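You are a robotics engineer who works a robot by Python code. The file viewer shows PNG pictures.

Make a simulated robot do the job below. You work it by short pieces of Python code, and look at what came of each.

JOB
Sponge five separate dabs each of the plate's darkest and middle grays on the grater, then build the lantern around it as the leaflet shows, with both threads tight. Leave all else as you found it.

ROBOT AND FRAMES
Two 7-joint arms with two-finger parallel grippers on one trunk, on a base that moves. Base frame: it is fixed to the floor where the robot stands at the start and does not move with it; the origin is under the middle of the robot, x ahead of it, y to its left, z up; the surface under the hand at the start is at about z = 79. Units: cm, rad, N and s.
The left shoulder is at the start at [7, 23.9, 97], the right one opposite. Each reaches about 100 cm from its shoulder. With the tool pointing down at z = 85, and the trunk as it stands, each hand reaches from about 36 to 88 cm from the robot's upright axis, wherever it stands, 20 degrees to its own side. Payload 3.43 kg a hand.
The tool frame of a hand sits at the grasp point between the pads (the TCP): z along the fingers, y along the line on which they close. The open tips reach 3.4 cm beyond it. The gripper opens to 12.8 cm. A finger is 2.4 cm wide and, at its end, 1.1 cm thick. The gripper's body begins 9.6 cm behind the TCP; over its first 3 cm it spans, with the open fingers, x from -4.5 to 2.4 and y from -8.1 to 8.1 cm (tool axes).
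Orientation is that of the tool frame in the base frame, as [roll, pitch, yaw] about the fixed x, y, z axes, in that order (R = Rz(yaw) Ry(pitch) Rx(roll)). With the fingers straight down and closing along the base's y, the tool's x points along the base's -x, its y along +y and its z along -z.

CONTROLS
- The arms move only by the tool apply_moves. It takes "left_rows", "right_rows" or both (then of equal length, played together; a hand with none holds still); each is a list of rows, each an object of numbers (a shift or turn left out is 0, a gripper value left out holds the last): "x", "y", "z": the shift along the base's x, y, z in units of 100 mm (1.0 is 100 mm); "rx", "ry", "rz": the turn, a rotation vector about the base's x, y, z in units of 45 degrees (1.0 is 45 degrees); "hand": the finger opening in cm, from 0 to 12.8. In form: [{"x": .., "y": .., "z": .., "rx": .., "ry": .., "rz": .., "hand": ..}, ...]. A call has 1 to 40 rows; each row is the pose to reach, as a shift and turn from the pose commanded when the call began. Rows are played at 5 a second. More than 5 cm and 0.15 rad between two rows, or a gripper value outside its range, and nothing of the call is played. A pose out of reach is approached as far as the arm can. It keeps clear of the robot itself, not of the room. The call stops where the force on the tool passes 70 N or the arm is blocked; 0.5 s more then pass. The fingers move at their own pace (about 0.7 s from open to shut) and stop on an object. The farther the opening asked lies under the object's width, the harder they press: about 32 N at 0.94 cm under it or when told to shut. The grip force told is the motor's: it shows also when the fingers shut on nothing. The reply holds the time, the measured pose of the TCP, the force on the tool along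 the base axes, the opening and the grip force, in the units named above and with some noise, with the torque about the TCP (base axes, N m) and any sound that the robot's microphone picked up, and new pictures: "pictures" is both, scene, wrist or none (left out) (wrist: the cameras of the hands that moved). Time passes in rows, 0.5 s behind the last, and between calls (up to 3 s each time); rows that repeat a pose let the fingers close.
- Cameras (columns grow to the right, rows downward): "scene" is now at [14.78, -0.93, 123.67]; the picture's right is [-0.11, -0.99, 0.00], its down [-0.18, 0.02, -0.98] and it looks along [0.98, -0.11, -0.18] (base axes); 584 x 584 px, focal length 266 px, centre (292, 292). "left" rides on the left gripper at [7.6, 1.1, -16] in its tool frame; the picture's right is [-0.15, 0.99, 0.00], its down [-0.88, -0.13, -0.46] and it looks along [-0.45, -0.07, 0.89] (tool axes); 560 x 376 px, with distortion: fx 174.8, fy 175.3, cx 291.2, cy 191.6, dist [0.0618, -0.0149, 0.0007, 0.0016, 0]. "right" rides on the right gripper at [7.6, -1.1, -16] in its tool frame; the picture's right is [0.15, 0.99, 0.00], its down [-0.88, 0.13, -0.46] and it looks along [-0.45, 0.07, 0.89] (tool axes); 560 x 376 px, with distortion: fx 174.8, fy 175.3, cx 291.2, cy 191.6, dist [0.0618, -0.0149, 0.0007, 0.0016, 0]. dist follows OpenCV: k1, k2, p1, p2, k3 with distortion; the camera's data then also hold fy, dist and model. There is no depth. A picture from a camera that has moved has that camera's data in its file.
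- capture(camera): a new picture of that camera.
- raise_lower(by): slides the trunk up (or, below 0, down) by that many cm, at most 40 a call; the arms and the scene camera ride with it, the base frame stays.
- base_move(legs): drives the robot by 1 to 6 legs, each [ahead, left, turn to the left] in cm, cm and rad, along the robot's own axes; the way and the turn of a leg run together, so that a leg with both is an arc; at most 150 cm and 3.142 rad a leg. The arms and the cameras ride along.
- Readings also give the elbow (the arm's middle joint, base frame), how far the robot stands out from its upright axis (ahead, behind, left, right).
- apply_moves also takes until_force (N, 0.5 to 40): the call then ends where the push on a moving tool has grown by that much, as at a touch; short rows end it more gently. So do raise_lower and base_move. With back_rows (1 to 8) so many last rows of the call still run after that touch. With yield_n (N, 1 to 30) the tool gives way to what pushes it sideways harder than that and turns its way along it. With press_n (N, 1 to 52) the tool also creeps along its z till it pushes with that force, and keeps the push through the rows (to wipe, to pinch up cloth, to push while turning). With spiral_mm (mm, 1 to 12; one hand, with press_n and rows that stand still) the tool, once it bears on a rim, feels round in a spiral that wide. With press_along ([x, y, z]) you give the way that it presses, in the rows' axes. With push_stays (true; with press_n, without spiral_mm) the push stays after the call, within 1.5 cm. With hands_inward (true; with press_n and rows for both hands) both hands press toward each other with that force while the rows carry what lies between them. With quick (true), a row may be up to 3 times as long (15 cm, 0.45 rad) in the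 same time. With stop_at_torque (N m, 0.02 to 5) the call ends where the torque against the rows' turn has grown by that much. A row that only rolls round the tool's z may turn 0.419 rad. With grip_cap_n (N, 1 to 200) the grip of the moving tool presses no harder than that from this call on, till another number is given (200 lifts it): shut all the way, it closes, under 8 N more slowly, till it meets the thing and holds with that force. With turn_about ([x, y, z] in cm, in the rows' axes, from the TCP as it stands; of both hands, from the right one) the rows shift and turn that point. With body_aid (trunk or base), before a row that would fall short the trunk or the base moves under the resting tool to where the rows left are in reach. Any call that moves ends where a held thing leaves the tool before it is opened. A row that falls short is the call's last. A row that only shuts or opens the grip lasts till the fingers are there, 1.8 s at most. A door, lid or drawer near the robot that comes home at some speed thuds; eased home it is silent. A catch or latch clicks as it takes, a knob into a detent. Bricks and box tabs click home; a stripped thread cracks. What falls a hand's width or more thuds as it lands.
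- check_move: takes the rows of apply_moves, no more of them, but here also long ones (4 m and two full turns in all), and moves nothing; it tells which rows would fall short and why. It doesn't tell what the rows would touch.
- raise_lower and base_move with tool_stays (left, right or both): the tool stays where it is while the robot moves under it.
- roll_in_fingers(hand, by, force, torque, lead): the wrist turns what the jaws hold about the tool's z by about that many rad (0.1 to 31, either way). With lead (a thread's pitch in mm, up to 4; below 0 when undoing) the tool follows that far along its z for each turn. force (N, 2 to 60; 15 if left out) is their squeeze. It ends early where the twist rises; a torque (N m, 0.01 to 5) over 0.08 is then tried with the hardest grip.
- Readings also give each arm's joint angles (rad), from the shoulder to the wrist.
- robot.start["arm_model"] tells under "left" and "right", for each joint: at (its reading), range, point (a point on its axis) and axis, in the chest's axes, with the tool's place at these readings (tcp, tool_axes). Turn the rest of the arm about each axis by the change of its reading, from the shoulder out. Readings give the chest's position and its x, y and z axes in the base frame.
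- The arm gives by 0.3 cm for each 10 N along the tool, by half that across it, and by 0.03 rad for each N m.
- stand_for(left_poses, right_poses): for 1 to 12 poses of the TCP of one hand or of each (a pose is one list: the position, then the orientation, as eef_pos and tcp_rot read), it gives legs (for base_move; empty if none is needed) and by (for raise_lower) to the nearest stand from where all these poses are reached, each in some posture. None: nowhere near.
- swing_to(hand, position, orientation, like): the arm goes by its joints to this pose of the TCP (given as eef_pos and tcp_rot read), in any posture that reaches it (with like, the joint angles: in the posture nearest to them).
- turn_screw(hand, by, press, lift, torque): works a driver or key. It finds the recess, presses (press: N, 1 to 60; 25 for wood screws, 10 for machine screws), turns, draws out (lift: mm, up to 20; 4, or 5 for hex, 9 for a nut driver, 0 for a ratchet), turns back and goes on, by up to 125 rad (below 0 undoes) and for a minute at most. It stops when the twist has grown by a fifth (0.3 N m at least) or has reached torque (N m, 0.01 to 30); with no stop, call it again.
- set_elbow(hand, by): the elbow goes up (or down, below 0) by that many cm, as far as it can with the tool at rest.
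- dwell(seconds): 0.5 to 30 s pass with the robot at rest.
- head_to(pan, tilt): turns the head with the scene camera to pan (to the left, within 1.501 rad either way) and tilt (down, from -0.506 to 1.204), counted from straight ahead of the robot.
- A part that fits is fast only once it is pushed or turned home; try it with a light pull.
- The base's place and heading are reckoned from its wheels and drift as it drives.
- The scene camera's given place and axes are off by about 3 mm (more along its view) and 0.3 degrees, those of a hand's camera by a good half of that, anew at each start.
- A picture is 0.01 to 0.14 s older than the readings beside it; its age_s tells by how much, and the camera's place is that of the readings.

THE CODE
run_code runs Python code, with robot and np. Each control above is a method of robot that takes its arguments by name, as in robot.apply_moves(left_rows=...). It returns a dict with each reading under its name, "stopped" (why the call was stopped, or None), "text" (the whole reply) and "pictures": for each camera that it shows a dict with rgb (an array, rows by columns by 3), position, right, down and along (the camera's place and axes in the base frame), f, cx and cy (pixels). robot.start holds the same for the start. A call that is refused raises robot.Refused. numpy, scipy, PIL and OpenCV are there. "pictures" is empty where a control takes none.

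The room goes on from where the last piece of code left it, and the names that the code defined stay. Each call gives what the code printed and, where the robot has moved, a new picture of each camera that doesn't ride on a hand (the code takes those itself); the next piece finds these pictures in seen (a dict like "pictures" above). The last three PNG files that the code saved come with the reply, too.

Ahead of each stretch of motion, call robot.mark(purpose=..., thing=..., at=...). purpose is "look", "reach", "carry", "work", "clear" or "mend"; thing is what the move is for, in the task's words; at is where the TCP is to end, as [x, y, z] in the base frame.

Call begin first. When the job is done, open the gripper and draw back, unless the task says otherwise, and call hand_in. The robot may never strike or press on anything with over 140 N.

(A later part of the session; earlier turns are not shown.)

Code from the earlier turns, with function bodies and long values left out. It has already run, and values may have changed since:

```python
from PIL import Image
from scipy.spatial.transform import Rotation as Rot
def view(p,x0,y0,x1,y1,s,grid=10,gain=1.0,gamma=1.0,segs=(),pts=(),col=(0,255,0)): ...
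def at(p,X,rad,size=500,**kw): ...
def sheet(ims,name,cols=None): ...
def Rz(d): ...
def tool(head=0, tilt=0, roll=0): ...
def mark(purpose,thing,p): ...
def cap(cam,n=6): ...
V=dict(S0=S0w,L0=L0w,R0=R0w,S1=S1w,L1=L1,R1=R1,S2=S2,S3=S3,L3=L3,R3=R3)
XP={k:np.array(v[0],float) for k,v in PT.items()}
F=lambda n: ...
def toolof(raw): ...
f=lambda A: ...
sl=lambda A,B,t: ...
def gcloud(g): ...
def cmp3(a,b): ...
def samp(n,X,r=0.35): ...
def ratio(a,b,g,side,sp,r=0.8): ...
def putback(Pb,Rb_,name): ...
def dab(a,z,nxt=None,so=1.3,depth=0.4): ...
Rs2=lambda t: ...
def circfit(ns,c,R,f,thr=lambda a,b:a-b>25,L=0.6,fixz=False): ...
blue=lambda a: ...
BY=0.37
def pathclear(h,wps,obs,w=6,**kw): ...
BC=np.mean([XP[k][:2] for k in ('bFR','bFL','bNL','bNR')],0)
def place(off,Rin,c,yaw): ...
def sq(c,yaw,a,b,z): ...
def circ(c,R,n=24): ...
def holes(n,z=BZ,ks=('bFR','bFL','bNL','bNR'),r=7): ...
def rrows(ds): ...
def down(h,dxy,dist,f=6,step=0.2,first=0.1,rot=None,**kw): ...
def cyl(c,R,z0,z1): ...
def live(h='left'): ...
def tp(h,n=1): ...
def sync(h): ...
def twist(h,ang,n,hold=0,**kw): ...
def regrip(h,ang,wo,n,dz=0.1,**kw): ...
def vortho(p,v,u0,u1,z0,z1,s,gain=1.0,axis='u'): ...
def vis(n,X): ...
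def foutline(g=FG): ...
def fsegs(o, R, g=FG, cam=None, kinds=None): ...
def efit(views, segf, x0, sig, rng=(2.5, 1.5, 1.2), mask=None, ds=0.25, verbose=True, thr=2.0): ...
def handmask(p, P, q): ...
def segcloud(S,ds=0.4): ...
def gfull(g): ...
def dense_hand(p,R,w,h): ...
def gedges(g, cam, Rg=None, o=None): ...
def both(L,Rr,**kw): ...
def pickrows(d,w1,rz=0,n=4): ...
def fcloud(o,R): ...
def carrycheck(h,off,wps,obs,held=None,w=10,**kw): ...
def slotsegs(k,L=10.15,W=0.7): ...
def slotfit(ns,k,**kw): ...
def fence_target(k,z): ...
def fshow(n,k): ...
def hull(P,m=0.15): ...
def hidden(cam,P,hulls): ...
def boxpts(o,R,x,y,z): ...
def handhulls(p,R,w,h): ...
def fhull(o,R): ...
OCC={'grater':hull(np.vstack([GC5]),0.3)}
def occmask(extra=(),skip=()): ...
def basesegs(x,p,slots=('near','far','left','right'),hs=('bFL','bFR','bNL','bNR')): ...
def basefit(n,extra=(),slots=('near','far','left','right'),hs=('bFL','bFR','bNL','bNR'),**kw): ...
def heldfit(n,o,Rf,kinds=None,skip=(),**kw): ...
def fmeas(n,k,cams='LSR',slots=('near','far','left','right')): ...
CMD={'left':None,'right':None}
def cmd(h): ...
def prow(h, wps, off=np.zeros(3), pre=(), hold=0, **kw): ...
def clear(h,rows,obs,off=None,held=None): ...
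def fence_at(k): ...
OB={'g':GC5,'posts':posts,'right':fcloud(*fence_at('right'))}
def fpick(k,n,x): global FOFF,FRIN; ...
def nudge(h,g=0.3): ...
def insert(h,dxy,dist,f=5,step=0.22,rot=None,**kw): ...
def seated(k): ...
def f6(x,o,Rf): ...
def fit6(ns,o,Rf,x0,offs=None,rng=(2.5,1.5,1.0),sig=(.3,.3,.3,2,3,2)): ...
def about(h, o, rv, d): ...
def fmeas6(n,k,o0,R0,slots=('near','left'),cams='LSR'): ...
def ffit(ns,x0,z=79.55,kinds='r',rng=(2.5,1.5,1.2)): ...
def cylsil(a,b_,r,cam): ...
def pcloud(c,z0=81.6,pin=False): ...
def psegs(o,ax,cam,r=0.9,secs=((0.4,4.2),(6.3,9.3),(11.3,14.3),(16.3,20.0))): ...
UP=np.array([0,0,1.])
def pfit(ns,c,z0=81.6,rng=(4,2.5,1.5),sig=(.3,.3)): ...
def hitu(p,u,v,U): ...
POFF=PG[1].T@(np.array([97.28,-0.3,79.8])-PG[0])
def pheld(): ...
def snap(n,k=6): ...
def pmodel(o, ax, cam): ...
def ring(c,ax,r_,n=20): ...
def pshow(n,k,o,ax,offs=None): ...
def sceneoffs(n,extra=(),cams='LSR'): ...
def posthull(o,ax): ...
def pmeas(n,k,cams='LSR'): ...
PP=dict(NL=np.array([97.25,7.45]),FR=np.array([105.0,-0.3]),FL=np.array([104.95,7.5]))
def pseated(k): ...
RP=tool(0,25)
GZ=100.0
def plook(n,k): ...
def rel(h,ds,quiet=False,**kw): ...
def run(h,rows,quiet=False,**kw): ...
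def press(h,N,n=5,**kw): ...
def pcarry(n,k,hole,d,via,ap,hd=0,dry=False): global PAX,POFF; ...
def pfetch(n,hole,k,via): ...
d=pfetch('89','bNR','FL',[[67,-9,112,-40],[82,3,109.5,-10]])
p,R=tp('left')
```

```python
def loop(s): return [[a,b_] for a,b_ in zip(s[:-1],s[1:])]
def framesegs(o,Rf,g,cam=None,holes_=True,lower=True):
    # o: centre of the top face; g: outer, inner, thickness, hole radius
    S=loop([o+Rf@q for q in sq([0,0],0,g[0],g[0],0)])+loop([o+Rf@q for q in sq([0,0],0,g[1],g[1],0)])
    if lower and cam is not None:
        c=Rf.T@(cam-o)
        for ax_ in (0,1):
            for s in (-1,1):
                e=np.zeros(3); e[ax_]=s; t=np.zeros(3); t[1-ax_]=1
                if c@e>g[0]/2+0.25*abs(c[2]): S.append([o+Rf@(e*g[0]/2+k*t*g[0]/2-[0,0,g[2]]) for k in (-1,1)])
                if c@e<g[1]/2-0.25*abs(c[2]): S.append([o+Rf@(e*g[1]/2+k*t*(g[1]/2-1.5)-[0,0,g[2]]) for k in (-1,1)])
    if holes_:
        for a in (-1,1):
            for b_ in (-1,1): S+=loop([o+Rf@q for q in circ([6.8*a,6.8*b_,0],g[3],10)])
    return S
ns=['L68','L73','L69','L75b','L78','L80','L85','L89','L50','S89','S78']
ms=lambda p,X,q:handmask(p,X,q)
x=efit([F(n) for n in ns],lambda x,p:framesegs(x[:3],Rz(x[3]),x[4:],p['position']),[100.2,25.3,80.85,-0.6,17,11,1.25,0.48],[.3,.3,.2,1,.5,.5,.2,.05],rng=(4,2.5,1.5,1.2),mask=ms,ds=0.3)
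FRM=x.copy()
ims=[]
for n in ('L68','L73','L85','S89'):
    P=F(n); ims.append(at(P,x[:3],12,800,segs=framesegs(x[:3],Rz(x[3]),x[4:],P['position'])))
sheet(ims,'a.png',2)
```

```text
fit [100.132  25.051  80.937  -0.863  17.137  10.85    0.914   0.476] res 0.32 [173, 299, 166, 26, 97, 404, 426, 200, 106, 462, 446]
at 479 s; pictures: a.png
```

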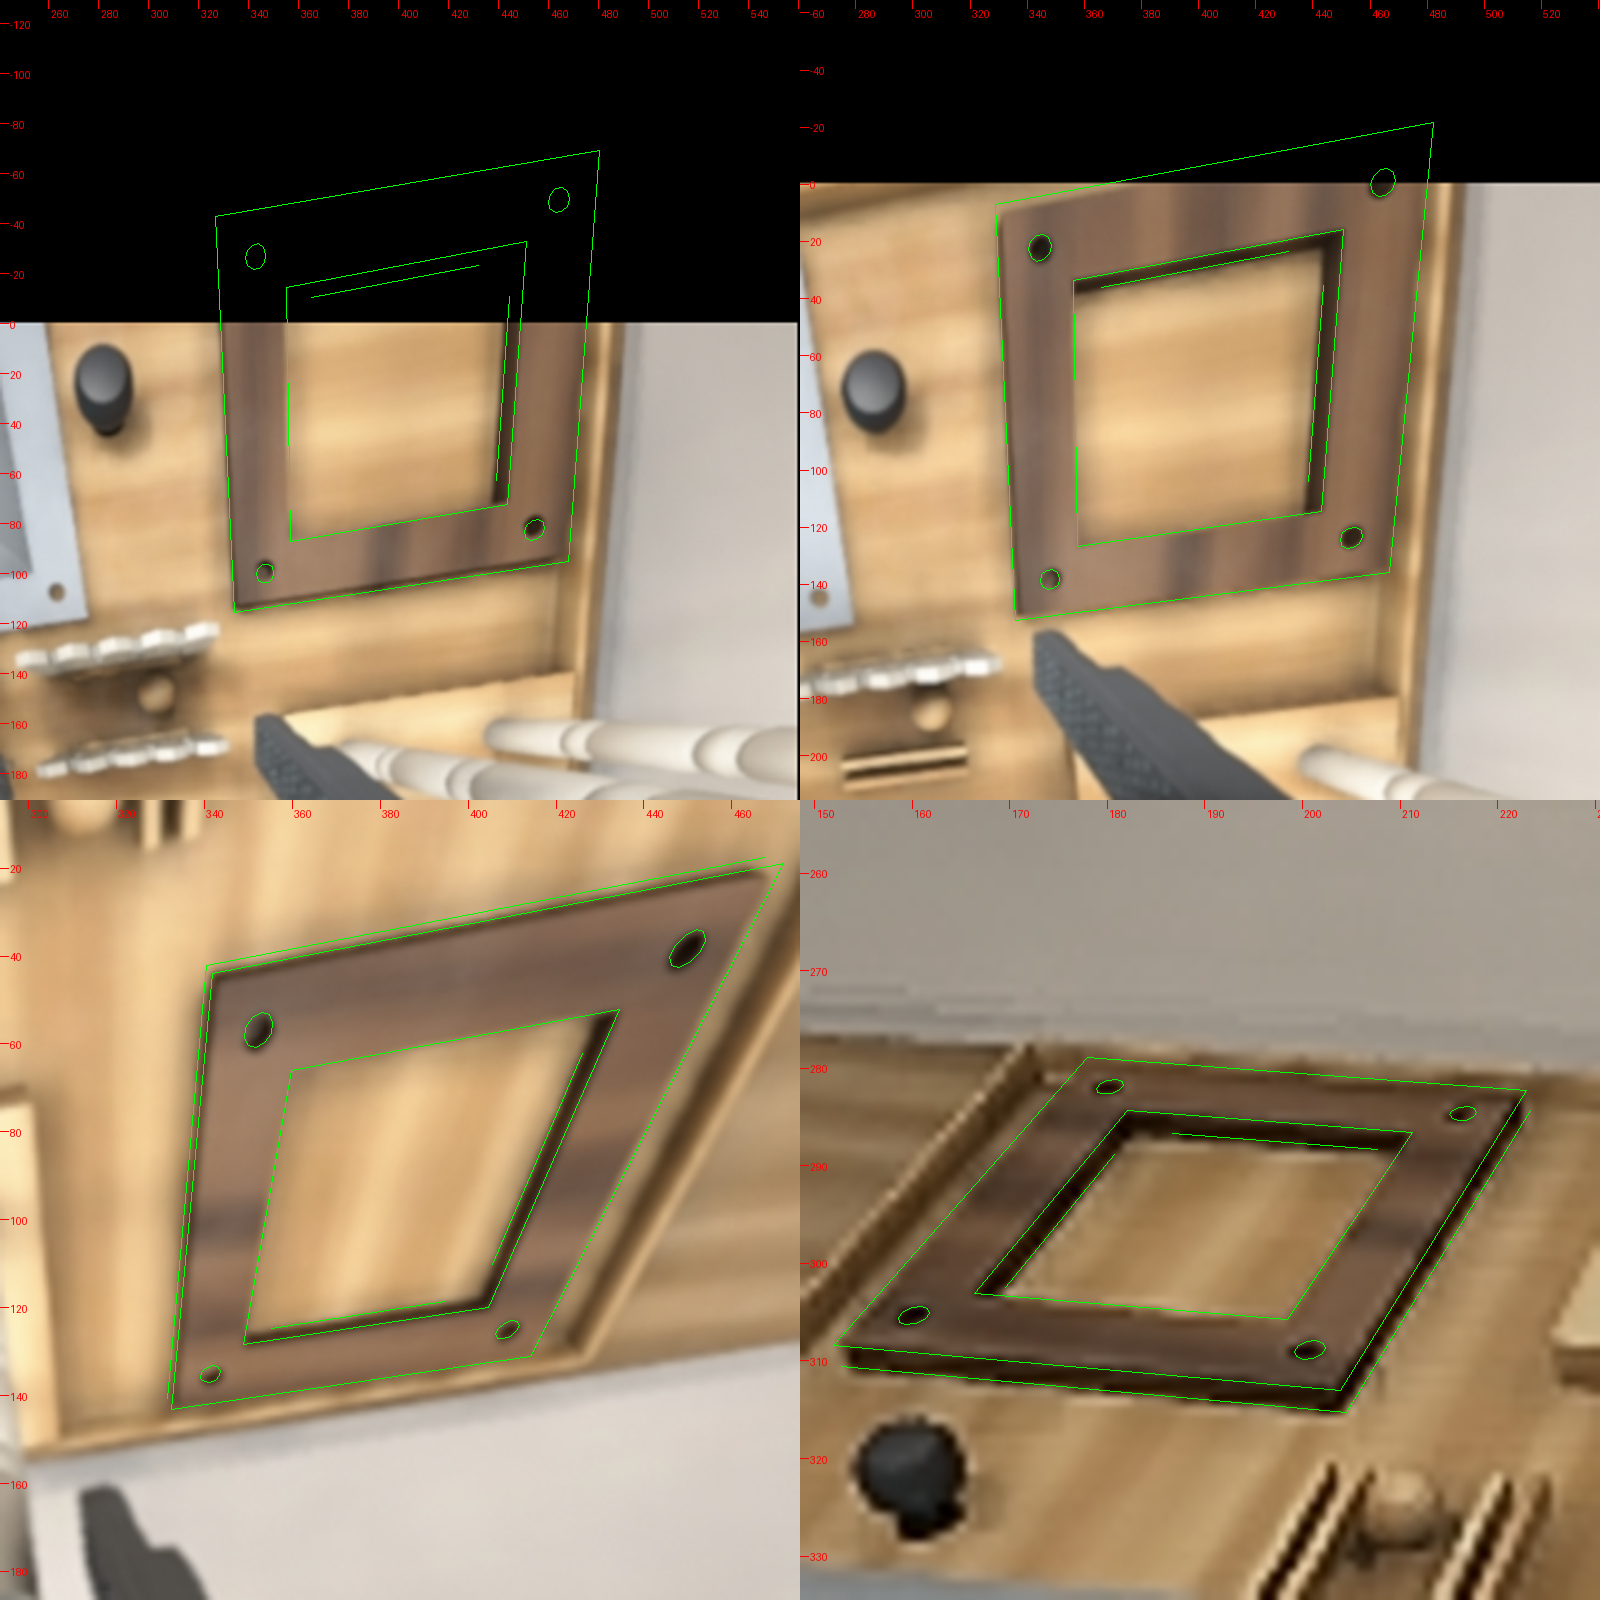

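```python
pl,Rl=pseated('bNL')
FRM[:3]=[100.15,25.15,80.8]; FRM[3]=-0.8; FG2=[16.9,10.85,1.2,0.48]
RFm=tool(-90+FRM[3],0); gpt=np.r_[FRM[:2],0]+Rz(FRM[3])@[-6.94,-1.5,0]
tf=gpt+[0,0,85.6]
pre=[(0,0,0,{'hand':3.6}),(0,0,0.05,{'hand':4.2})]
wps=[(pl+[-1.2,4.8,1.8],Rl,4.8),([72,13,101],tool(-85,15),4.9),(tf+[-2,-1,6],RFm,4.9),(tf+[0,0,2],RFm,4.9),(tf,RFm,4.9)]
rows=prow('left',wps,pre=pre,blend=1.3,hold=1); cl=clear('left',rows[1:],OB); print(len(rows),cl)
assert min(v[0] for v in cl.values())>0.85
mark('reach','frame',tf-[0,0,2.45])
r=run('left',rows); nudge('left'); snap('91')
p,R=toolof(V['L91']); print(p,CMD['left'][0])
P=F('L91')
x=efit([P],lambda x,p:framesegs(np.r_[x[:2],80.8],Rz(x[2]),[x[3],x[4],1.2,0.48],p['position']),[100.15,25.15,-0.8,16.9,10.85],[.3,.3,1,.3,.3],rng=(2.5,1.5,1.2),mask=handmask,ds=0.2)
view(P,180,0,560,260,4,grid=20,segs=framesegs(np.r_[x[:2],80.8],Rz(x[2]),[x[3],x[4],1.2,.48],P['position'])).save('a.png')
sg=lambda P:sum([psegs(XP[j],UP,P['position'])+cylsil(XP[j]+[0,0,20],XP[j]+[0,0,22.9],0.4,P['position'])+[circ(XP[j]+[0,0,22.9],0.4),circ(XP[j]+[0,0,20],0.9)] for j in ('bFR','bFL','bNR','bNL')],[])
sheet([view(F('S91'),245,265,370,440,5,gain=1.2,segs=sg(F('S91'))),view(F('R91'),0,0,220,170,5,segs=sg(F('R91')))],'b.png')
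```

```text
21 {'g': [4.2, 1], 'right': [18.1, 1], 'far': [16.4, 1], 'near': [12.5, 1], 'left': [12.0, 1], 'bFR': [16.0, 1], 'bFL': [8.8, 1], 'bNR': [11.4, 1], 'bNL': [1.2, 1]}
left t 483.9 p [93.12 23.98 85.57] z [-0.003 -0.002 -1.   ] xhead -91.0 F [-0.7 -0.9 -0.9]  M [-0.01 -0.01  0.  ] w 4.85 g 0.0 elb [ 60.  30. 111.] q [ 1.55  0.72 -1.58  1.    1.57 -1.54 -1.3 ]
[93.057 23.768 85.537] [93.159 23.785 85.586]
fit [100.221  25.078  -0.819  16.804  10.99 ] res 0.17 [494]
at 484 s; pictures: scene, a.png
```

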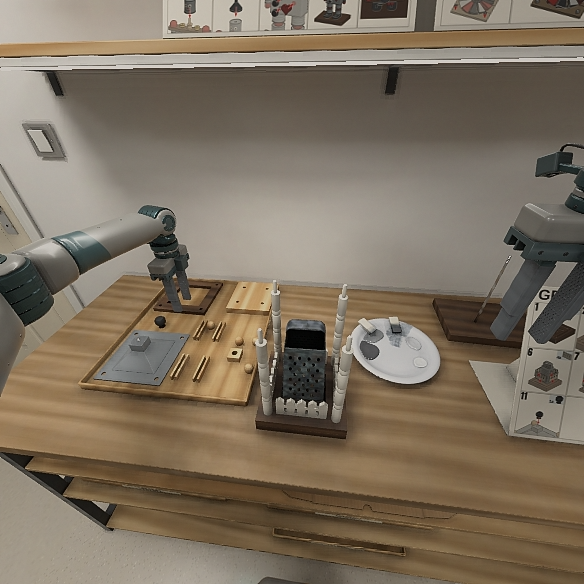

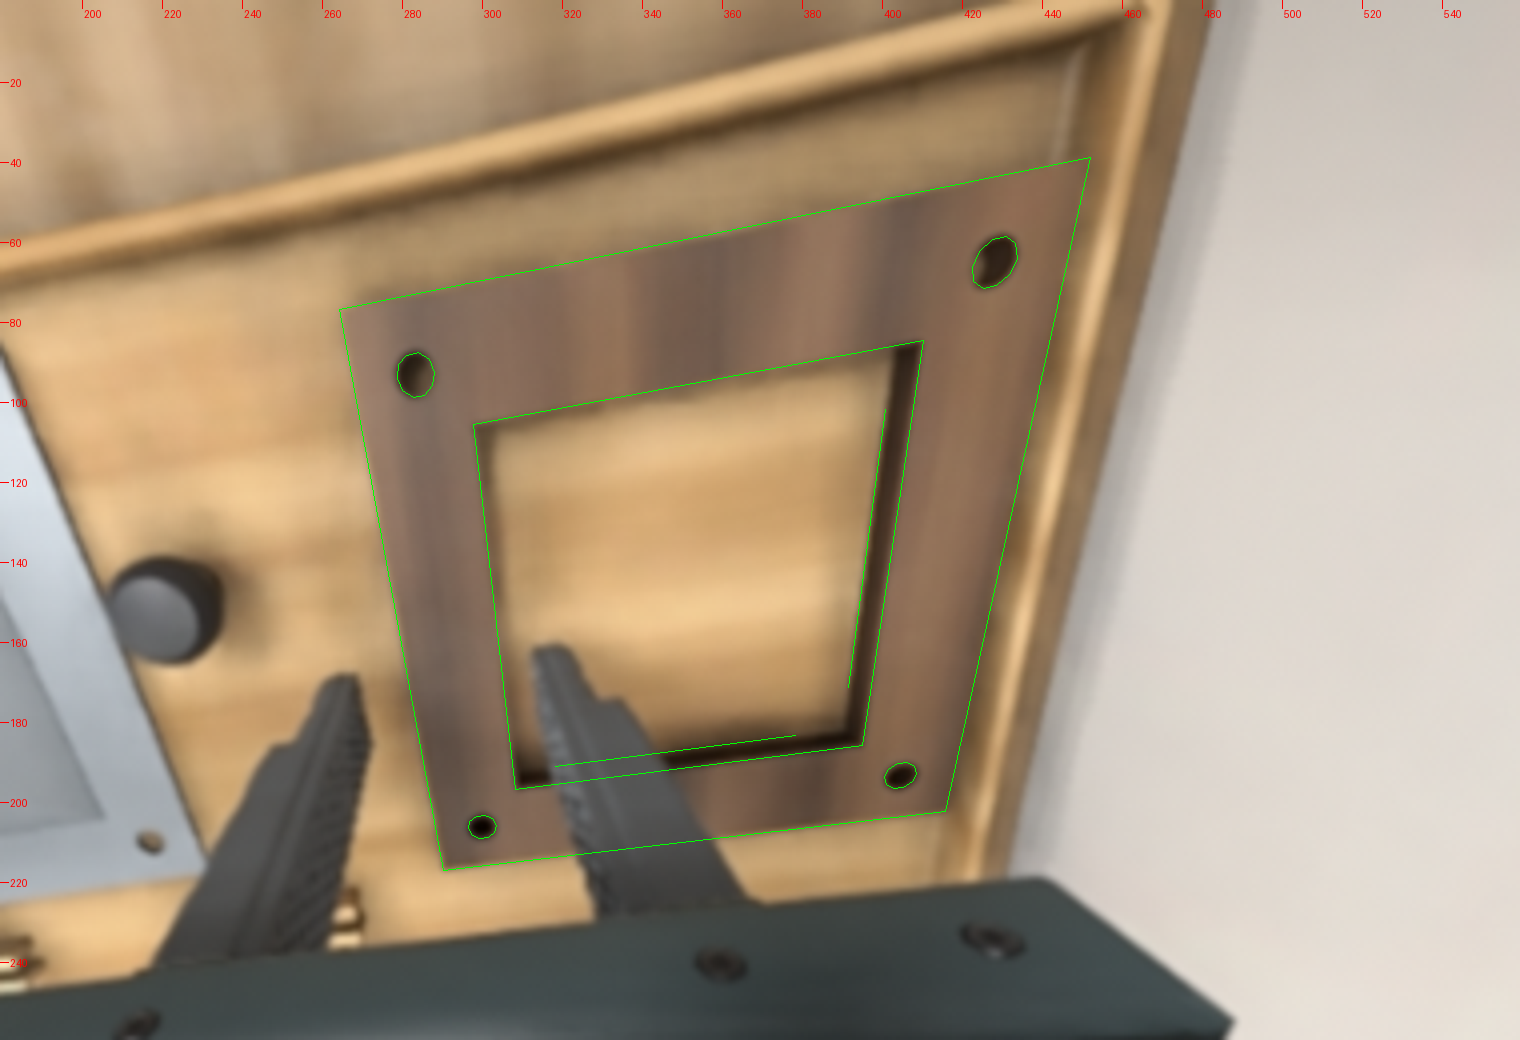

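```python
def sheet(ims,name,cols=None):
    cols=cols or len(ims); rows=[ims[i:i+cols] for i in range(0,len(ims),cols)]
    W=max(sum(i.width for i in r_) for r_ in rows); H=sum(max(i.height for i in r_) for r_ in rows); o=Image.new('RGB',(W,H)); y=0
    for r_ in rows:
        x_=0
        for i in r_: o.paste(i,(x_,y)); x_+=i.width
        y+=max(i.height for i in r_)
    f=min(1,1900/max(W,H))
    (o if f==1 else o.resize((int(W*f),int(H*f)),Image.LANCZOS)).save(name)
sheet([view(F('S91'),245,265,370,440,5,gain=1.2,segs=sg(F('S91'))),view(F('R91'),0,0,220,170,5,segs=sg(F('R91')))],'b.png')
FG2=[16.8,11.0,1.2,0.48]
d=np.array([0.14,0,-2.42])
r=rel('left',[(d[0]*.7,0,d[2]*.35),(d[0],0,d[2]*.8),(*d,{'hand':4.2}),(*d,{'hand':3.5}),(*d,{'hand':0}),(*d,),(*d,),(*d,)]); nudge('left')
V['L92']=cap('left',6); P=F('L92'); p,R=toolof(V['L92'])
def frfit(n,o,Rf,sig=(.2,.2,.1,.5,.5,.5),rng=(2,1.4,1.1)):
    def sf(x,p):
        oo,RR=f6(x,o,Rf); return framesegs(oo,RR,FG2,p['position'],lower=False)
    x=efit([F(n)],sf,[0]*6,sig,rng=rng,ds=0.15,mask=handmask); return f6(x,o,Rf)
o,Rf=frfit('L92',np.array([100.2,25.1,80.8]),Rz(-0.9))
ROFF=R.T@(o-p); RRIN=R.T@Rf; print(p,o,ROFF,RRIN.round(4))
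view(P,220,30,490,240,5,grid=20,segs=framesegs(o,Rf,FG2,P['position'])).save('a.png')
```

```text
left t 486.4 p [93.27 23.92 83.11] z [-0.005 -0.002 -1.   ] xhead -91.0 F [ 0.5 -1.2  1.4] Fm [-0.36 -0.27  0.46] M [-0.11  0.    0.06] w 2.83 g 31.7 elb [ 60.  30. 109.] q [ 1.52  0.71 -1.58  0.98  1.56 -1.51 -1.31]
fit [ 0.013  0.04  -0.104 -0.163 -0.129  0.033] res 0.10 [483]
[93.24  23.826 83.073] [100.213  25.14   80.696] [1.443 6.956 2.353] [[ 0.003  1.     0.002]
 [ 1.    -0.003 -0.005]
 [-0.005  0.002 -1.   ]]
at 486 s; pictures: scene, b.png, a.png
```

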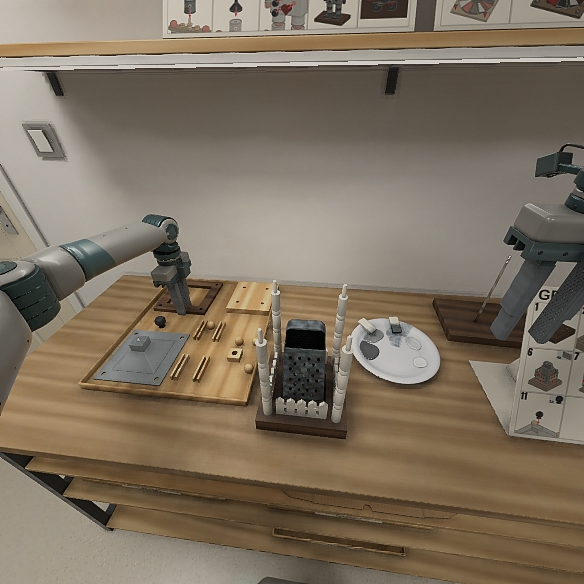

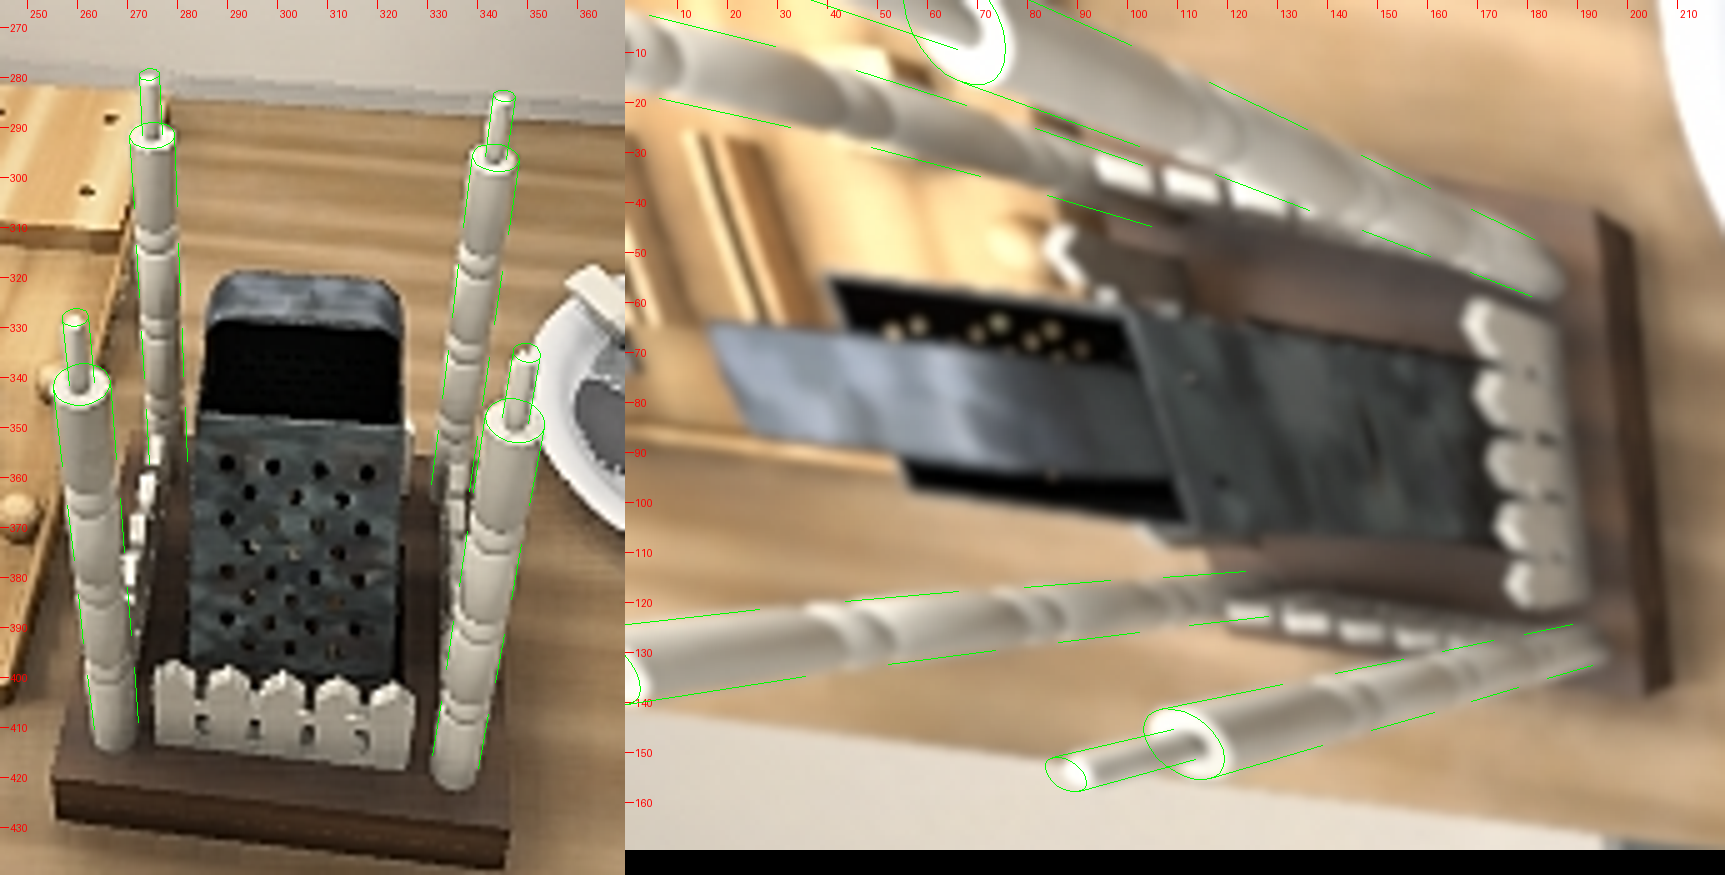

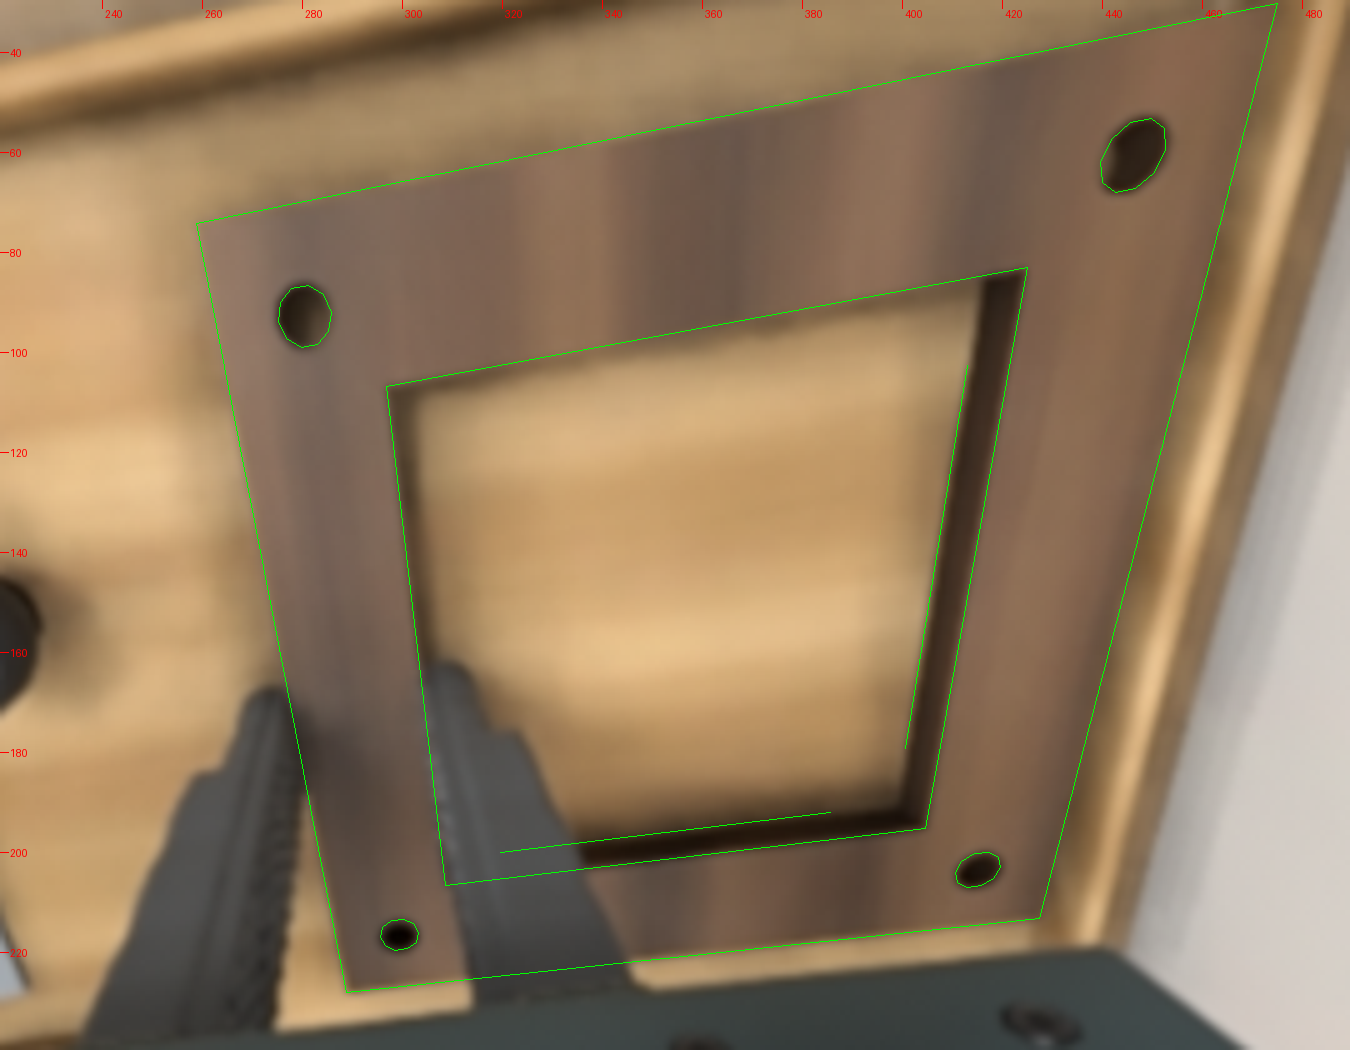

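```python
pl,Rl=cmd('left'); f0=pl+Rl@ROFF
RRIN=Rot.from_matrix(np.array([[0.002,1,0],[1,-0.002,0],[0,0,-1.]])).as_matrix()
Rt=Rz(BY)@RRIN.T; c=np.r_[BC[:2],107.1]
wps=[(f0+[-0.5,0,5],Rl),([90,16,99],Rt),([79,3,109.6],Rt),(c+[1.5,2.5,2.4],Rt),(c+[0,0,1.8],Rt),(c,Rt)]
held=ROFF+np.vstack([segcloud(framesegs(np.array([0,0,z]),np.eye(3),FG2,holes_=False)) for z in (0,-1.2)])@RRIN.T
rows=prow('left',wps,ROFF,blend=1.0,hold=1); cl=clear('left',rows,OB,held=held); print(len(rows),cl)
assert min(min(v[0],v[2]) for v in cl.values())>0.7
mark('carry','frame',c-Rt@ROFF-[0,0,3.3])
r=run('left',rows); nudge('left'); snap('93')
p,R=toolof(V['L93']); o,Rf=frfit('L93',p+R@ROFF,R@RRIN); print(o,np.degrees(Rot.from_matrix(Rf).as_rotvec()),R.T@(o-p))
def lsegs(P,t=0): return sum([psegs(XP[j]+t,UP,P['position'])+[circ(XP[j]+t+[0,0,22.8],0.37),circ(XP[j]+t+[0,0,20],0.9)] for j in ('bFR','bFL','bNR','bNL')],[])
P=F('L93'); view(P,220,30,490,240,6,grid=20,segs=framesegs(o,Rf,FG2,P['position'])+lsegs(P)).save('a.png')
sheet([view(F('S93'),235,250,380,400,6,gain=1.2,segs=framesegs(o,Rf,FG2,F('S93')['position'])+lsegs(F('S93'))),view(F('R93'),0,0,200,190,5,segs=framesegs(o,Rf,FG2,F('R93')['position'])+lsegs(F('R93')))],'b.png')
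```

```text
23 {'g': [6.3, 21, 5.8, 22], 'right': [18.7, 21, 18.1, 21], 'far': [21.3, 21, 18.1, 21], 'near': [18.3, 21, 18.1, 22], 'left': [19.5, 21, 18.1, 21], 'bFR': [11.2, 21, 1.3, 21], 'bFL': [5.6, 16, 1.3, 22], 'bNR': [4.0, 22, 1.3, 21], 'bNL': [3.2, 18, 1.3, 21]}
left t 492.0 p [ 61.41 -17.46 109.6 ] z [-0.001  0.003 -1.   ] xhead -89.9 F [ 0.  -0.3 -0.8]  M [-0.04  0.09 -0.01] w 2.83 g 32.1 elb [ 61.  17. 131.] q [ 2.07  0.35 -1.5   1.99  2.1  -1.59  0.09]
fit [ 0.004 -0.02  -0.013 -0.141 -0.402  0.029] res 0.12 [532]
[ 68.431 -15.977 107.175] [ 0.076 -0.337  0.268] [1.423 6.96  2.366]
at 492 s; pictures: scene, a.png, b.png
```

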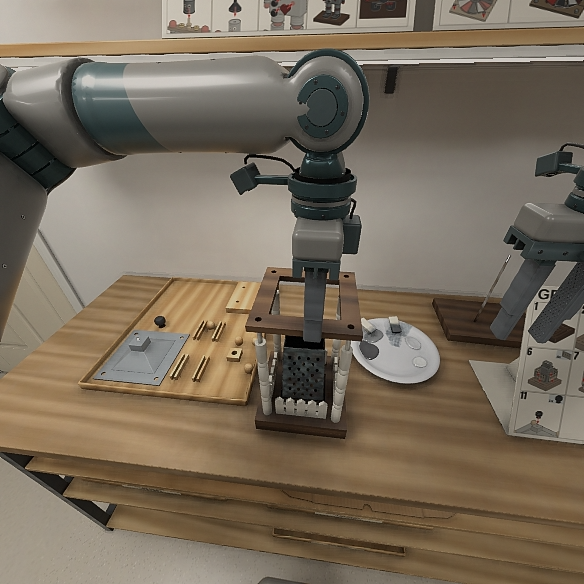

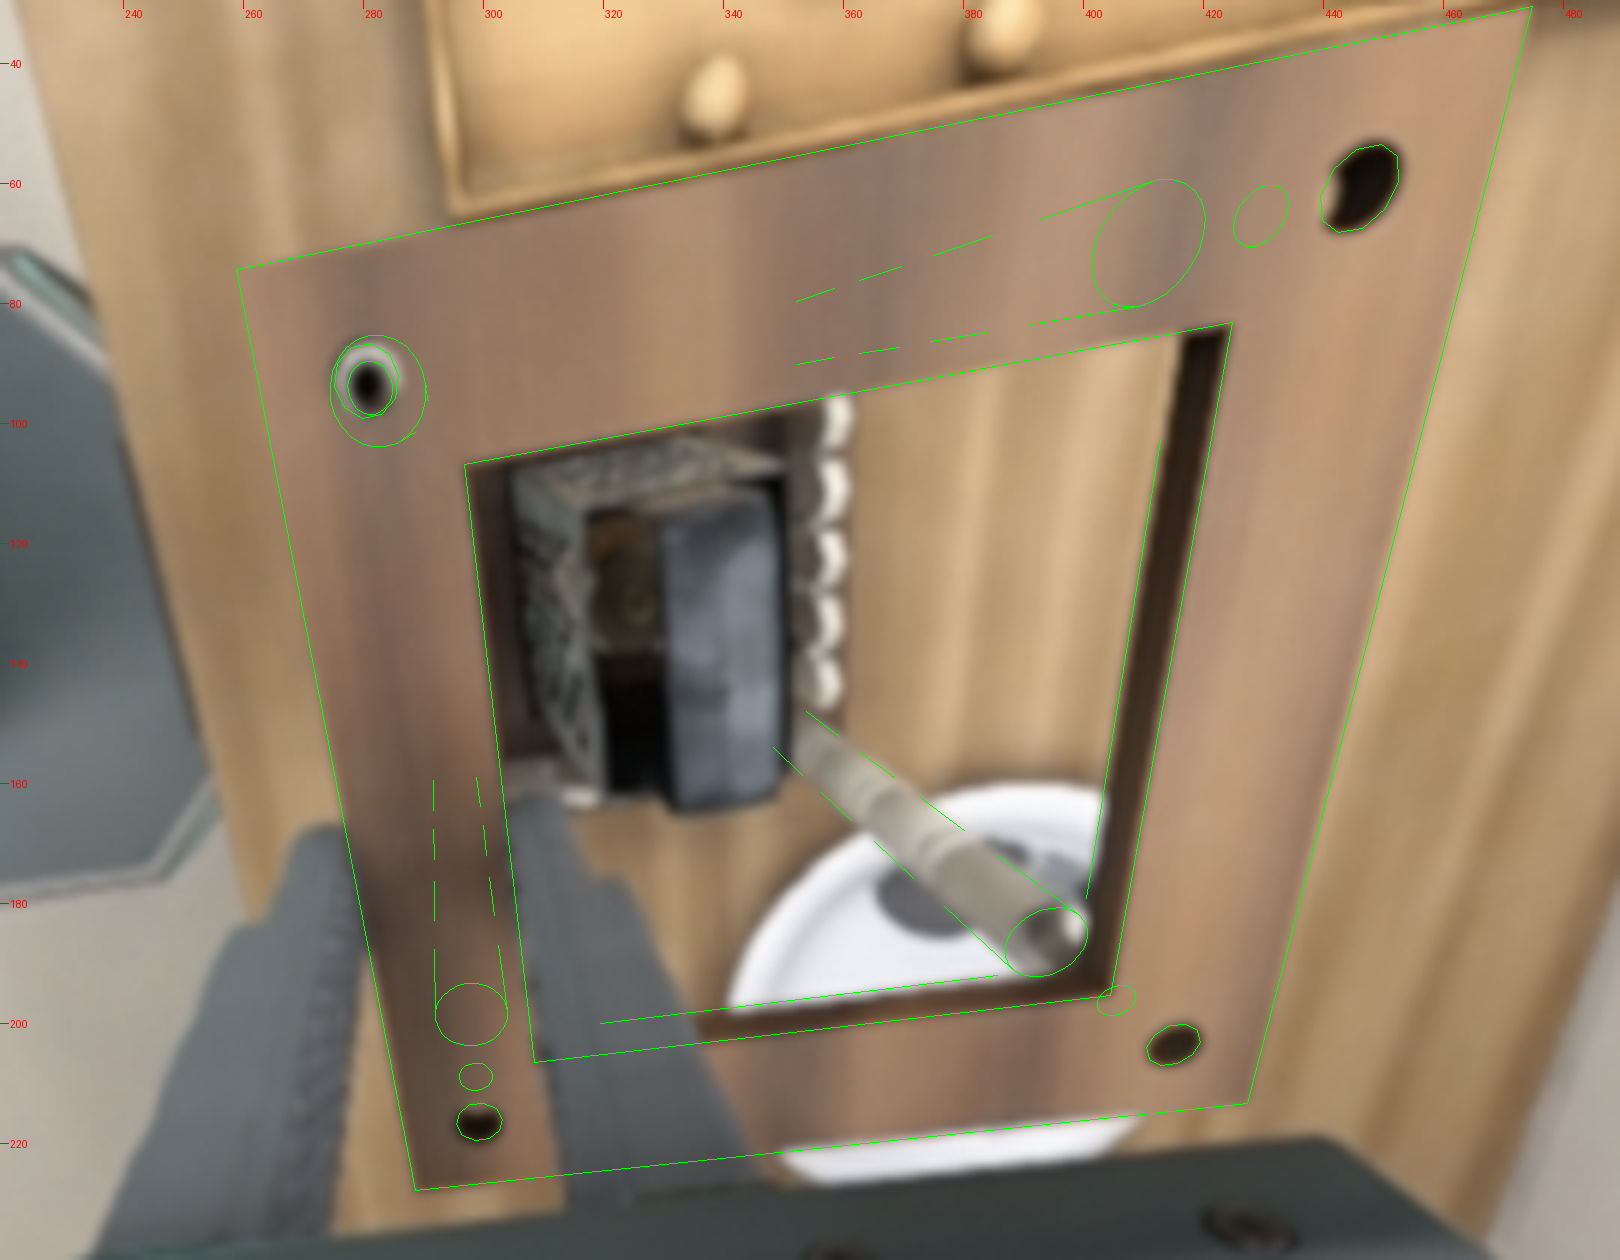

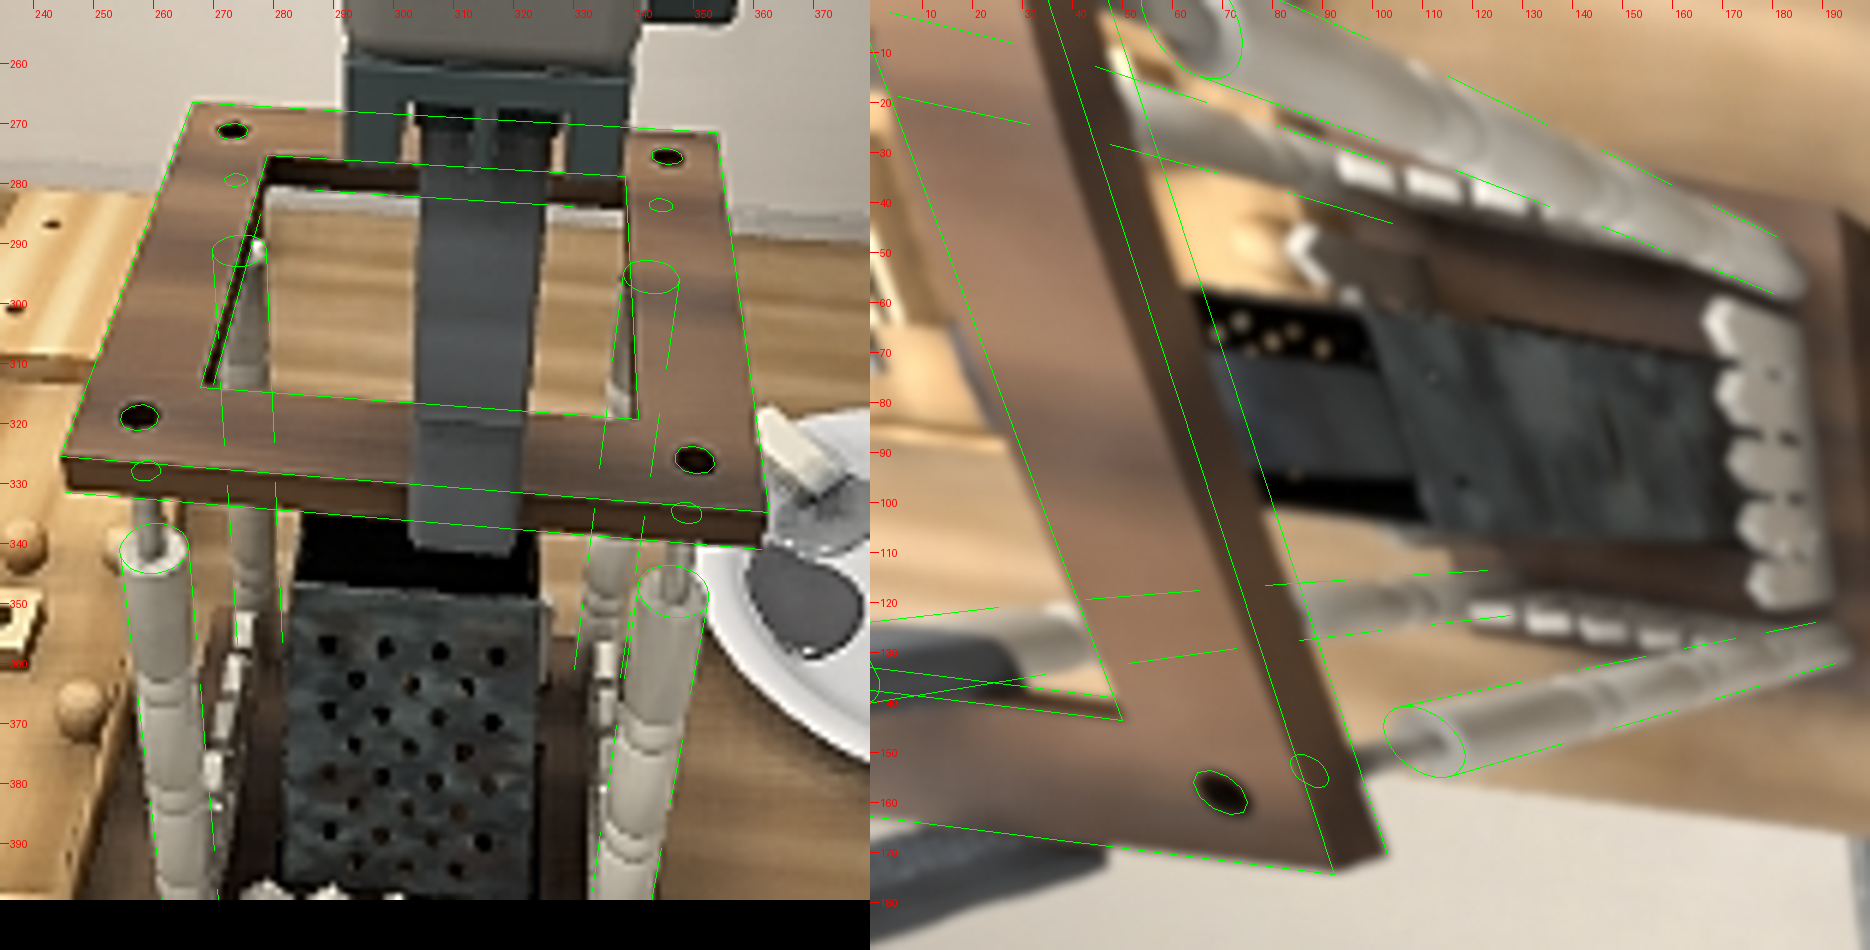

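```python
BK=('bFR','bFL','bNR','bNL')
def barhulls(o,Rf):
    return [hull(boxpts(o,Rf,a,b_,(0,-1.2)),0.15) for a,b_ in (((-8.4,-5.5),(-8.4,8.4)),((5.5,8.4),(-8.4,8.4)),((-8.4,8.4),(-8.4,-5.5)),((-8.4,8.4),(5.5,8.4)))]
def postoff(n,k,extra):
    sf=lambda x,p:psegs(XP[k]+[x[0],x[1],0],UP,p['position'],x[2],secs=((11.3,14.3),(16.3,19.6)))
    return efit([F(n)],sf,[0,0,.9],[.1,.1,.04],rng=(1.6,1.2),ds=0.15,mask=occmask(extra,skip=(k,)),verbose=True)
for n in ('S93','R93','L93'):
    print(n)
    xf=efit([F(n)],lambda x,p:framesegs(o+[x[0],x[1],0],Rz(x[2])@Rf,FG2,p['position'],lower=False),[0,0,0],[.15,.15,.3],rng=(2,1.3),ds=0.15,mask=occmask(skip=list(OCC)))
    print(' frame',(o[:2]+xf[:2]-BC[:2]).round(2))
    for k in BK: print(' ',k,end=' '); postoff(n,k,barhulls(o,Rf))
P=F('L93'); sheet([view(P,268,80,294,106,25,grid=5,segs=s) for s in ([circ(XP['bNL']+[0,0,22.8],0.37),[o+Rf@q for q in circ([-6.8,6.8,0],.48)],[o+Rf@q for q in circ([-6.8,6.8,-1.2],.48)]],[])],'a.png')
```

```text
S93
fit [ 0.011 -0.024 -0.247] res 0.19 [461]
 frame [ 0.05 -0.  ]
  bFR fit [-0.001 -0.012  0.898] res 0.28 [17]
  bFL fit [-0.005  0.027  0.896] res 0.17 [22]
  bNR fit [0.001 0.058 0.964] res 0.28 [72]
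  bNL fit [-0.014  0.049  0.905] res 0.19 [80]
R93
fit [ 0.059 -0.161 -0.443] res 0.11 [193]
 frame [ 0.09 -0.14]
  bFR fit [-0.035  0.007  0.899] res 0.25 [59]
  bFL fit [0.  0.  0.9] res 0.00 [0]
  bNR fit [-0.066 -0.032  0.951] res 0.10 [82]
  bNL fit [0.  0.  0.9] res 0.00 [0]
L93
fit [-0.001  0.001 -0.004] res 0.11 [522]
 frame [0.04 0.02]
  bFR fit [0.044 0.038 0.889] res 0.16 [68]
  bFL fit [0.  0.  0.9] res 0.00 [0]
  bNR fit [0.  0.  0.9] res 0.00 [0]
  bNL fit [0.  0.  0.9] res 0.00 [0]
at 492 s; pictures: a.png
```

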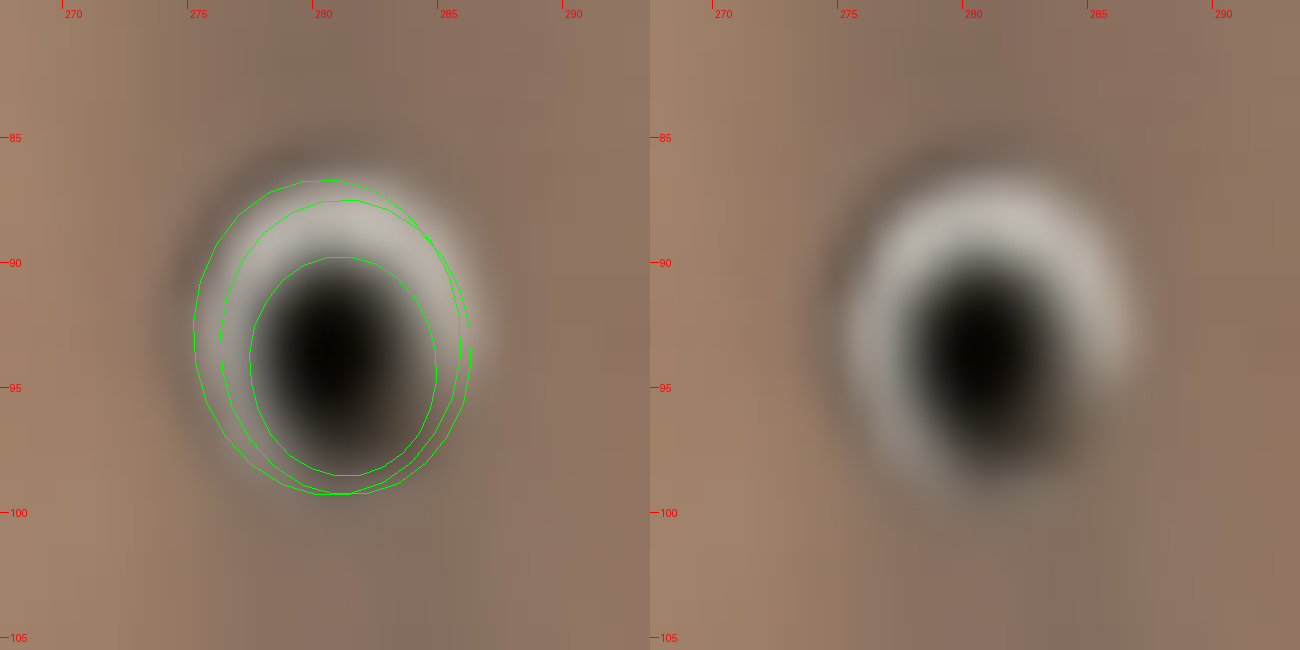

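```python
r=insert('left',(-0.05,0.0),3.75,f=4,step=0.25,rot=[0,0,0.15])
p,R=tp('left'); print(p+R@ROFF)
snap('94',4); p,R=toolof(V['L94']); o,Rf=frfit('L94',p+R@ROFF,R@RRIN); print(o,np.degrees(Rot.from_matrix(Rf).as_rotvec()))
sheet([view(F('S94'),235,250,380,400,6,gain=1.2),view(F('L94'),220,30,490,240,3.6,grid=20)],'a.png')
```

```text
left t 496.1 p [ 61.38 -17.3  106.14] z [-0.002  0.001 -1.   ] xhead -89.9 F [-0.3 -0.8  0.1]  M [-0.07  0.05 -0.02] w 2.83 g 31.8 elb [ 62.  16. 129.] q [ 2.02  0.36 -1.53  2.05  2.04 -1.55  0.12]
  >> ["stopped in row 17 (left hand): the force on the tool changed by as much as was asked; the commanded pose now lies on the row's line, as far along as the tool got"]
[ 68.44  -16.046 103.898]
fit [ 0.005 -0.01   0.032  0.004  0.061  0.104] res 0.13 [545]
[ 68.446 -16.055 103.931] [0.082 0.167 0.28 ]
at 496 s; pictures: scene, a.png
```

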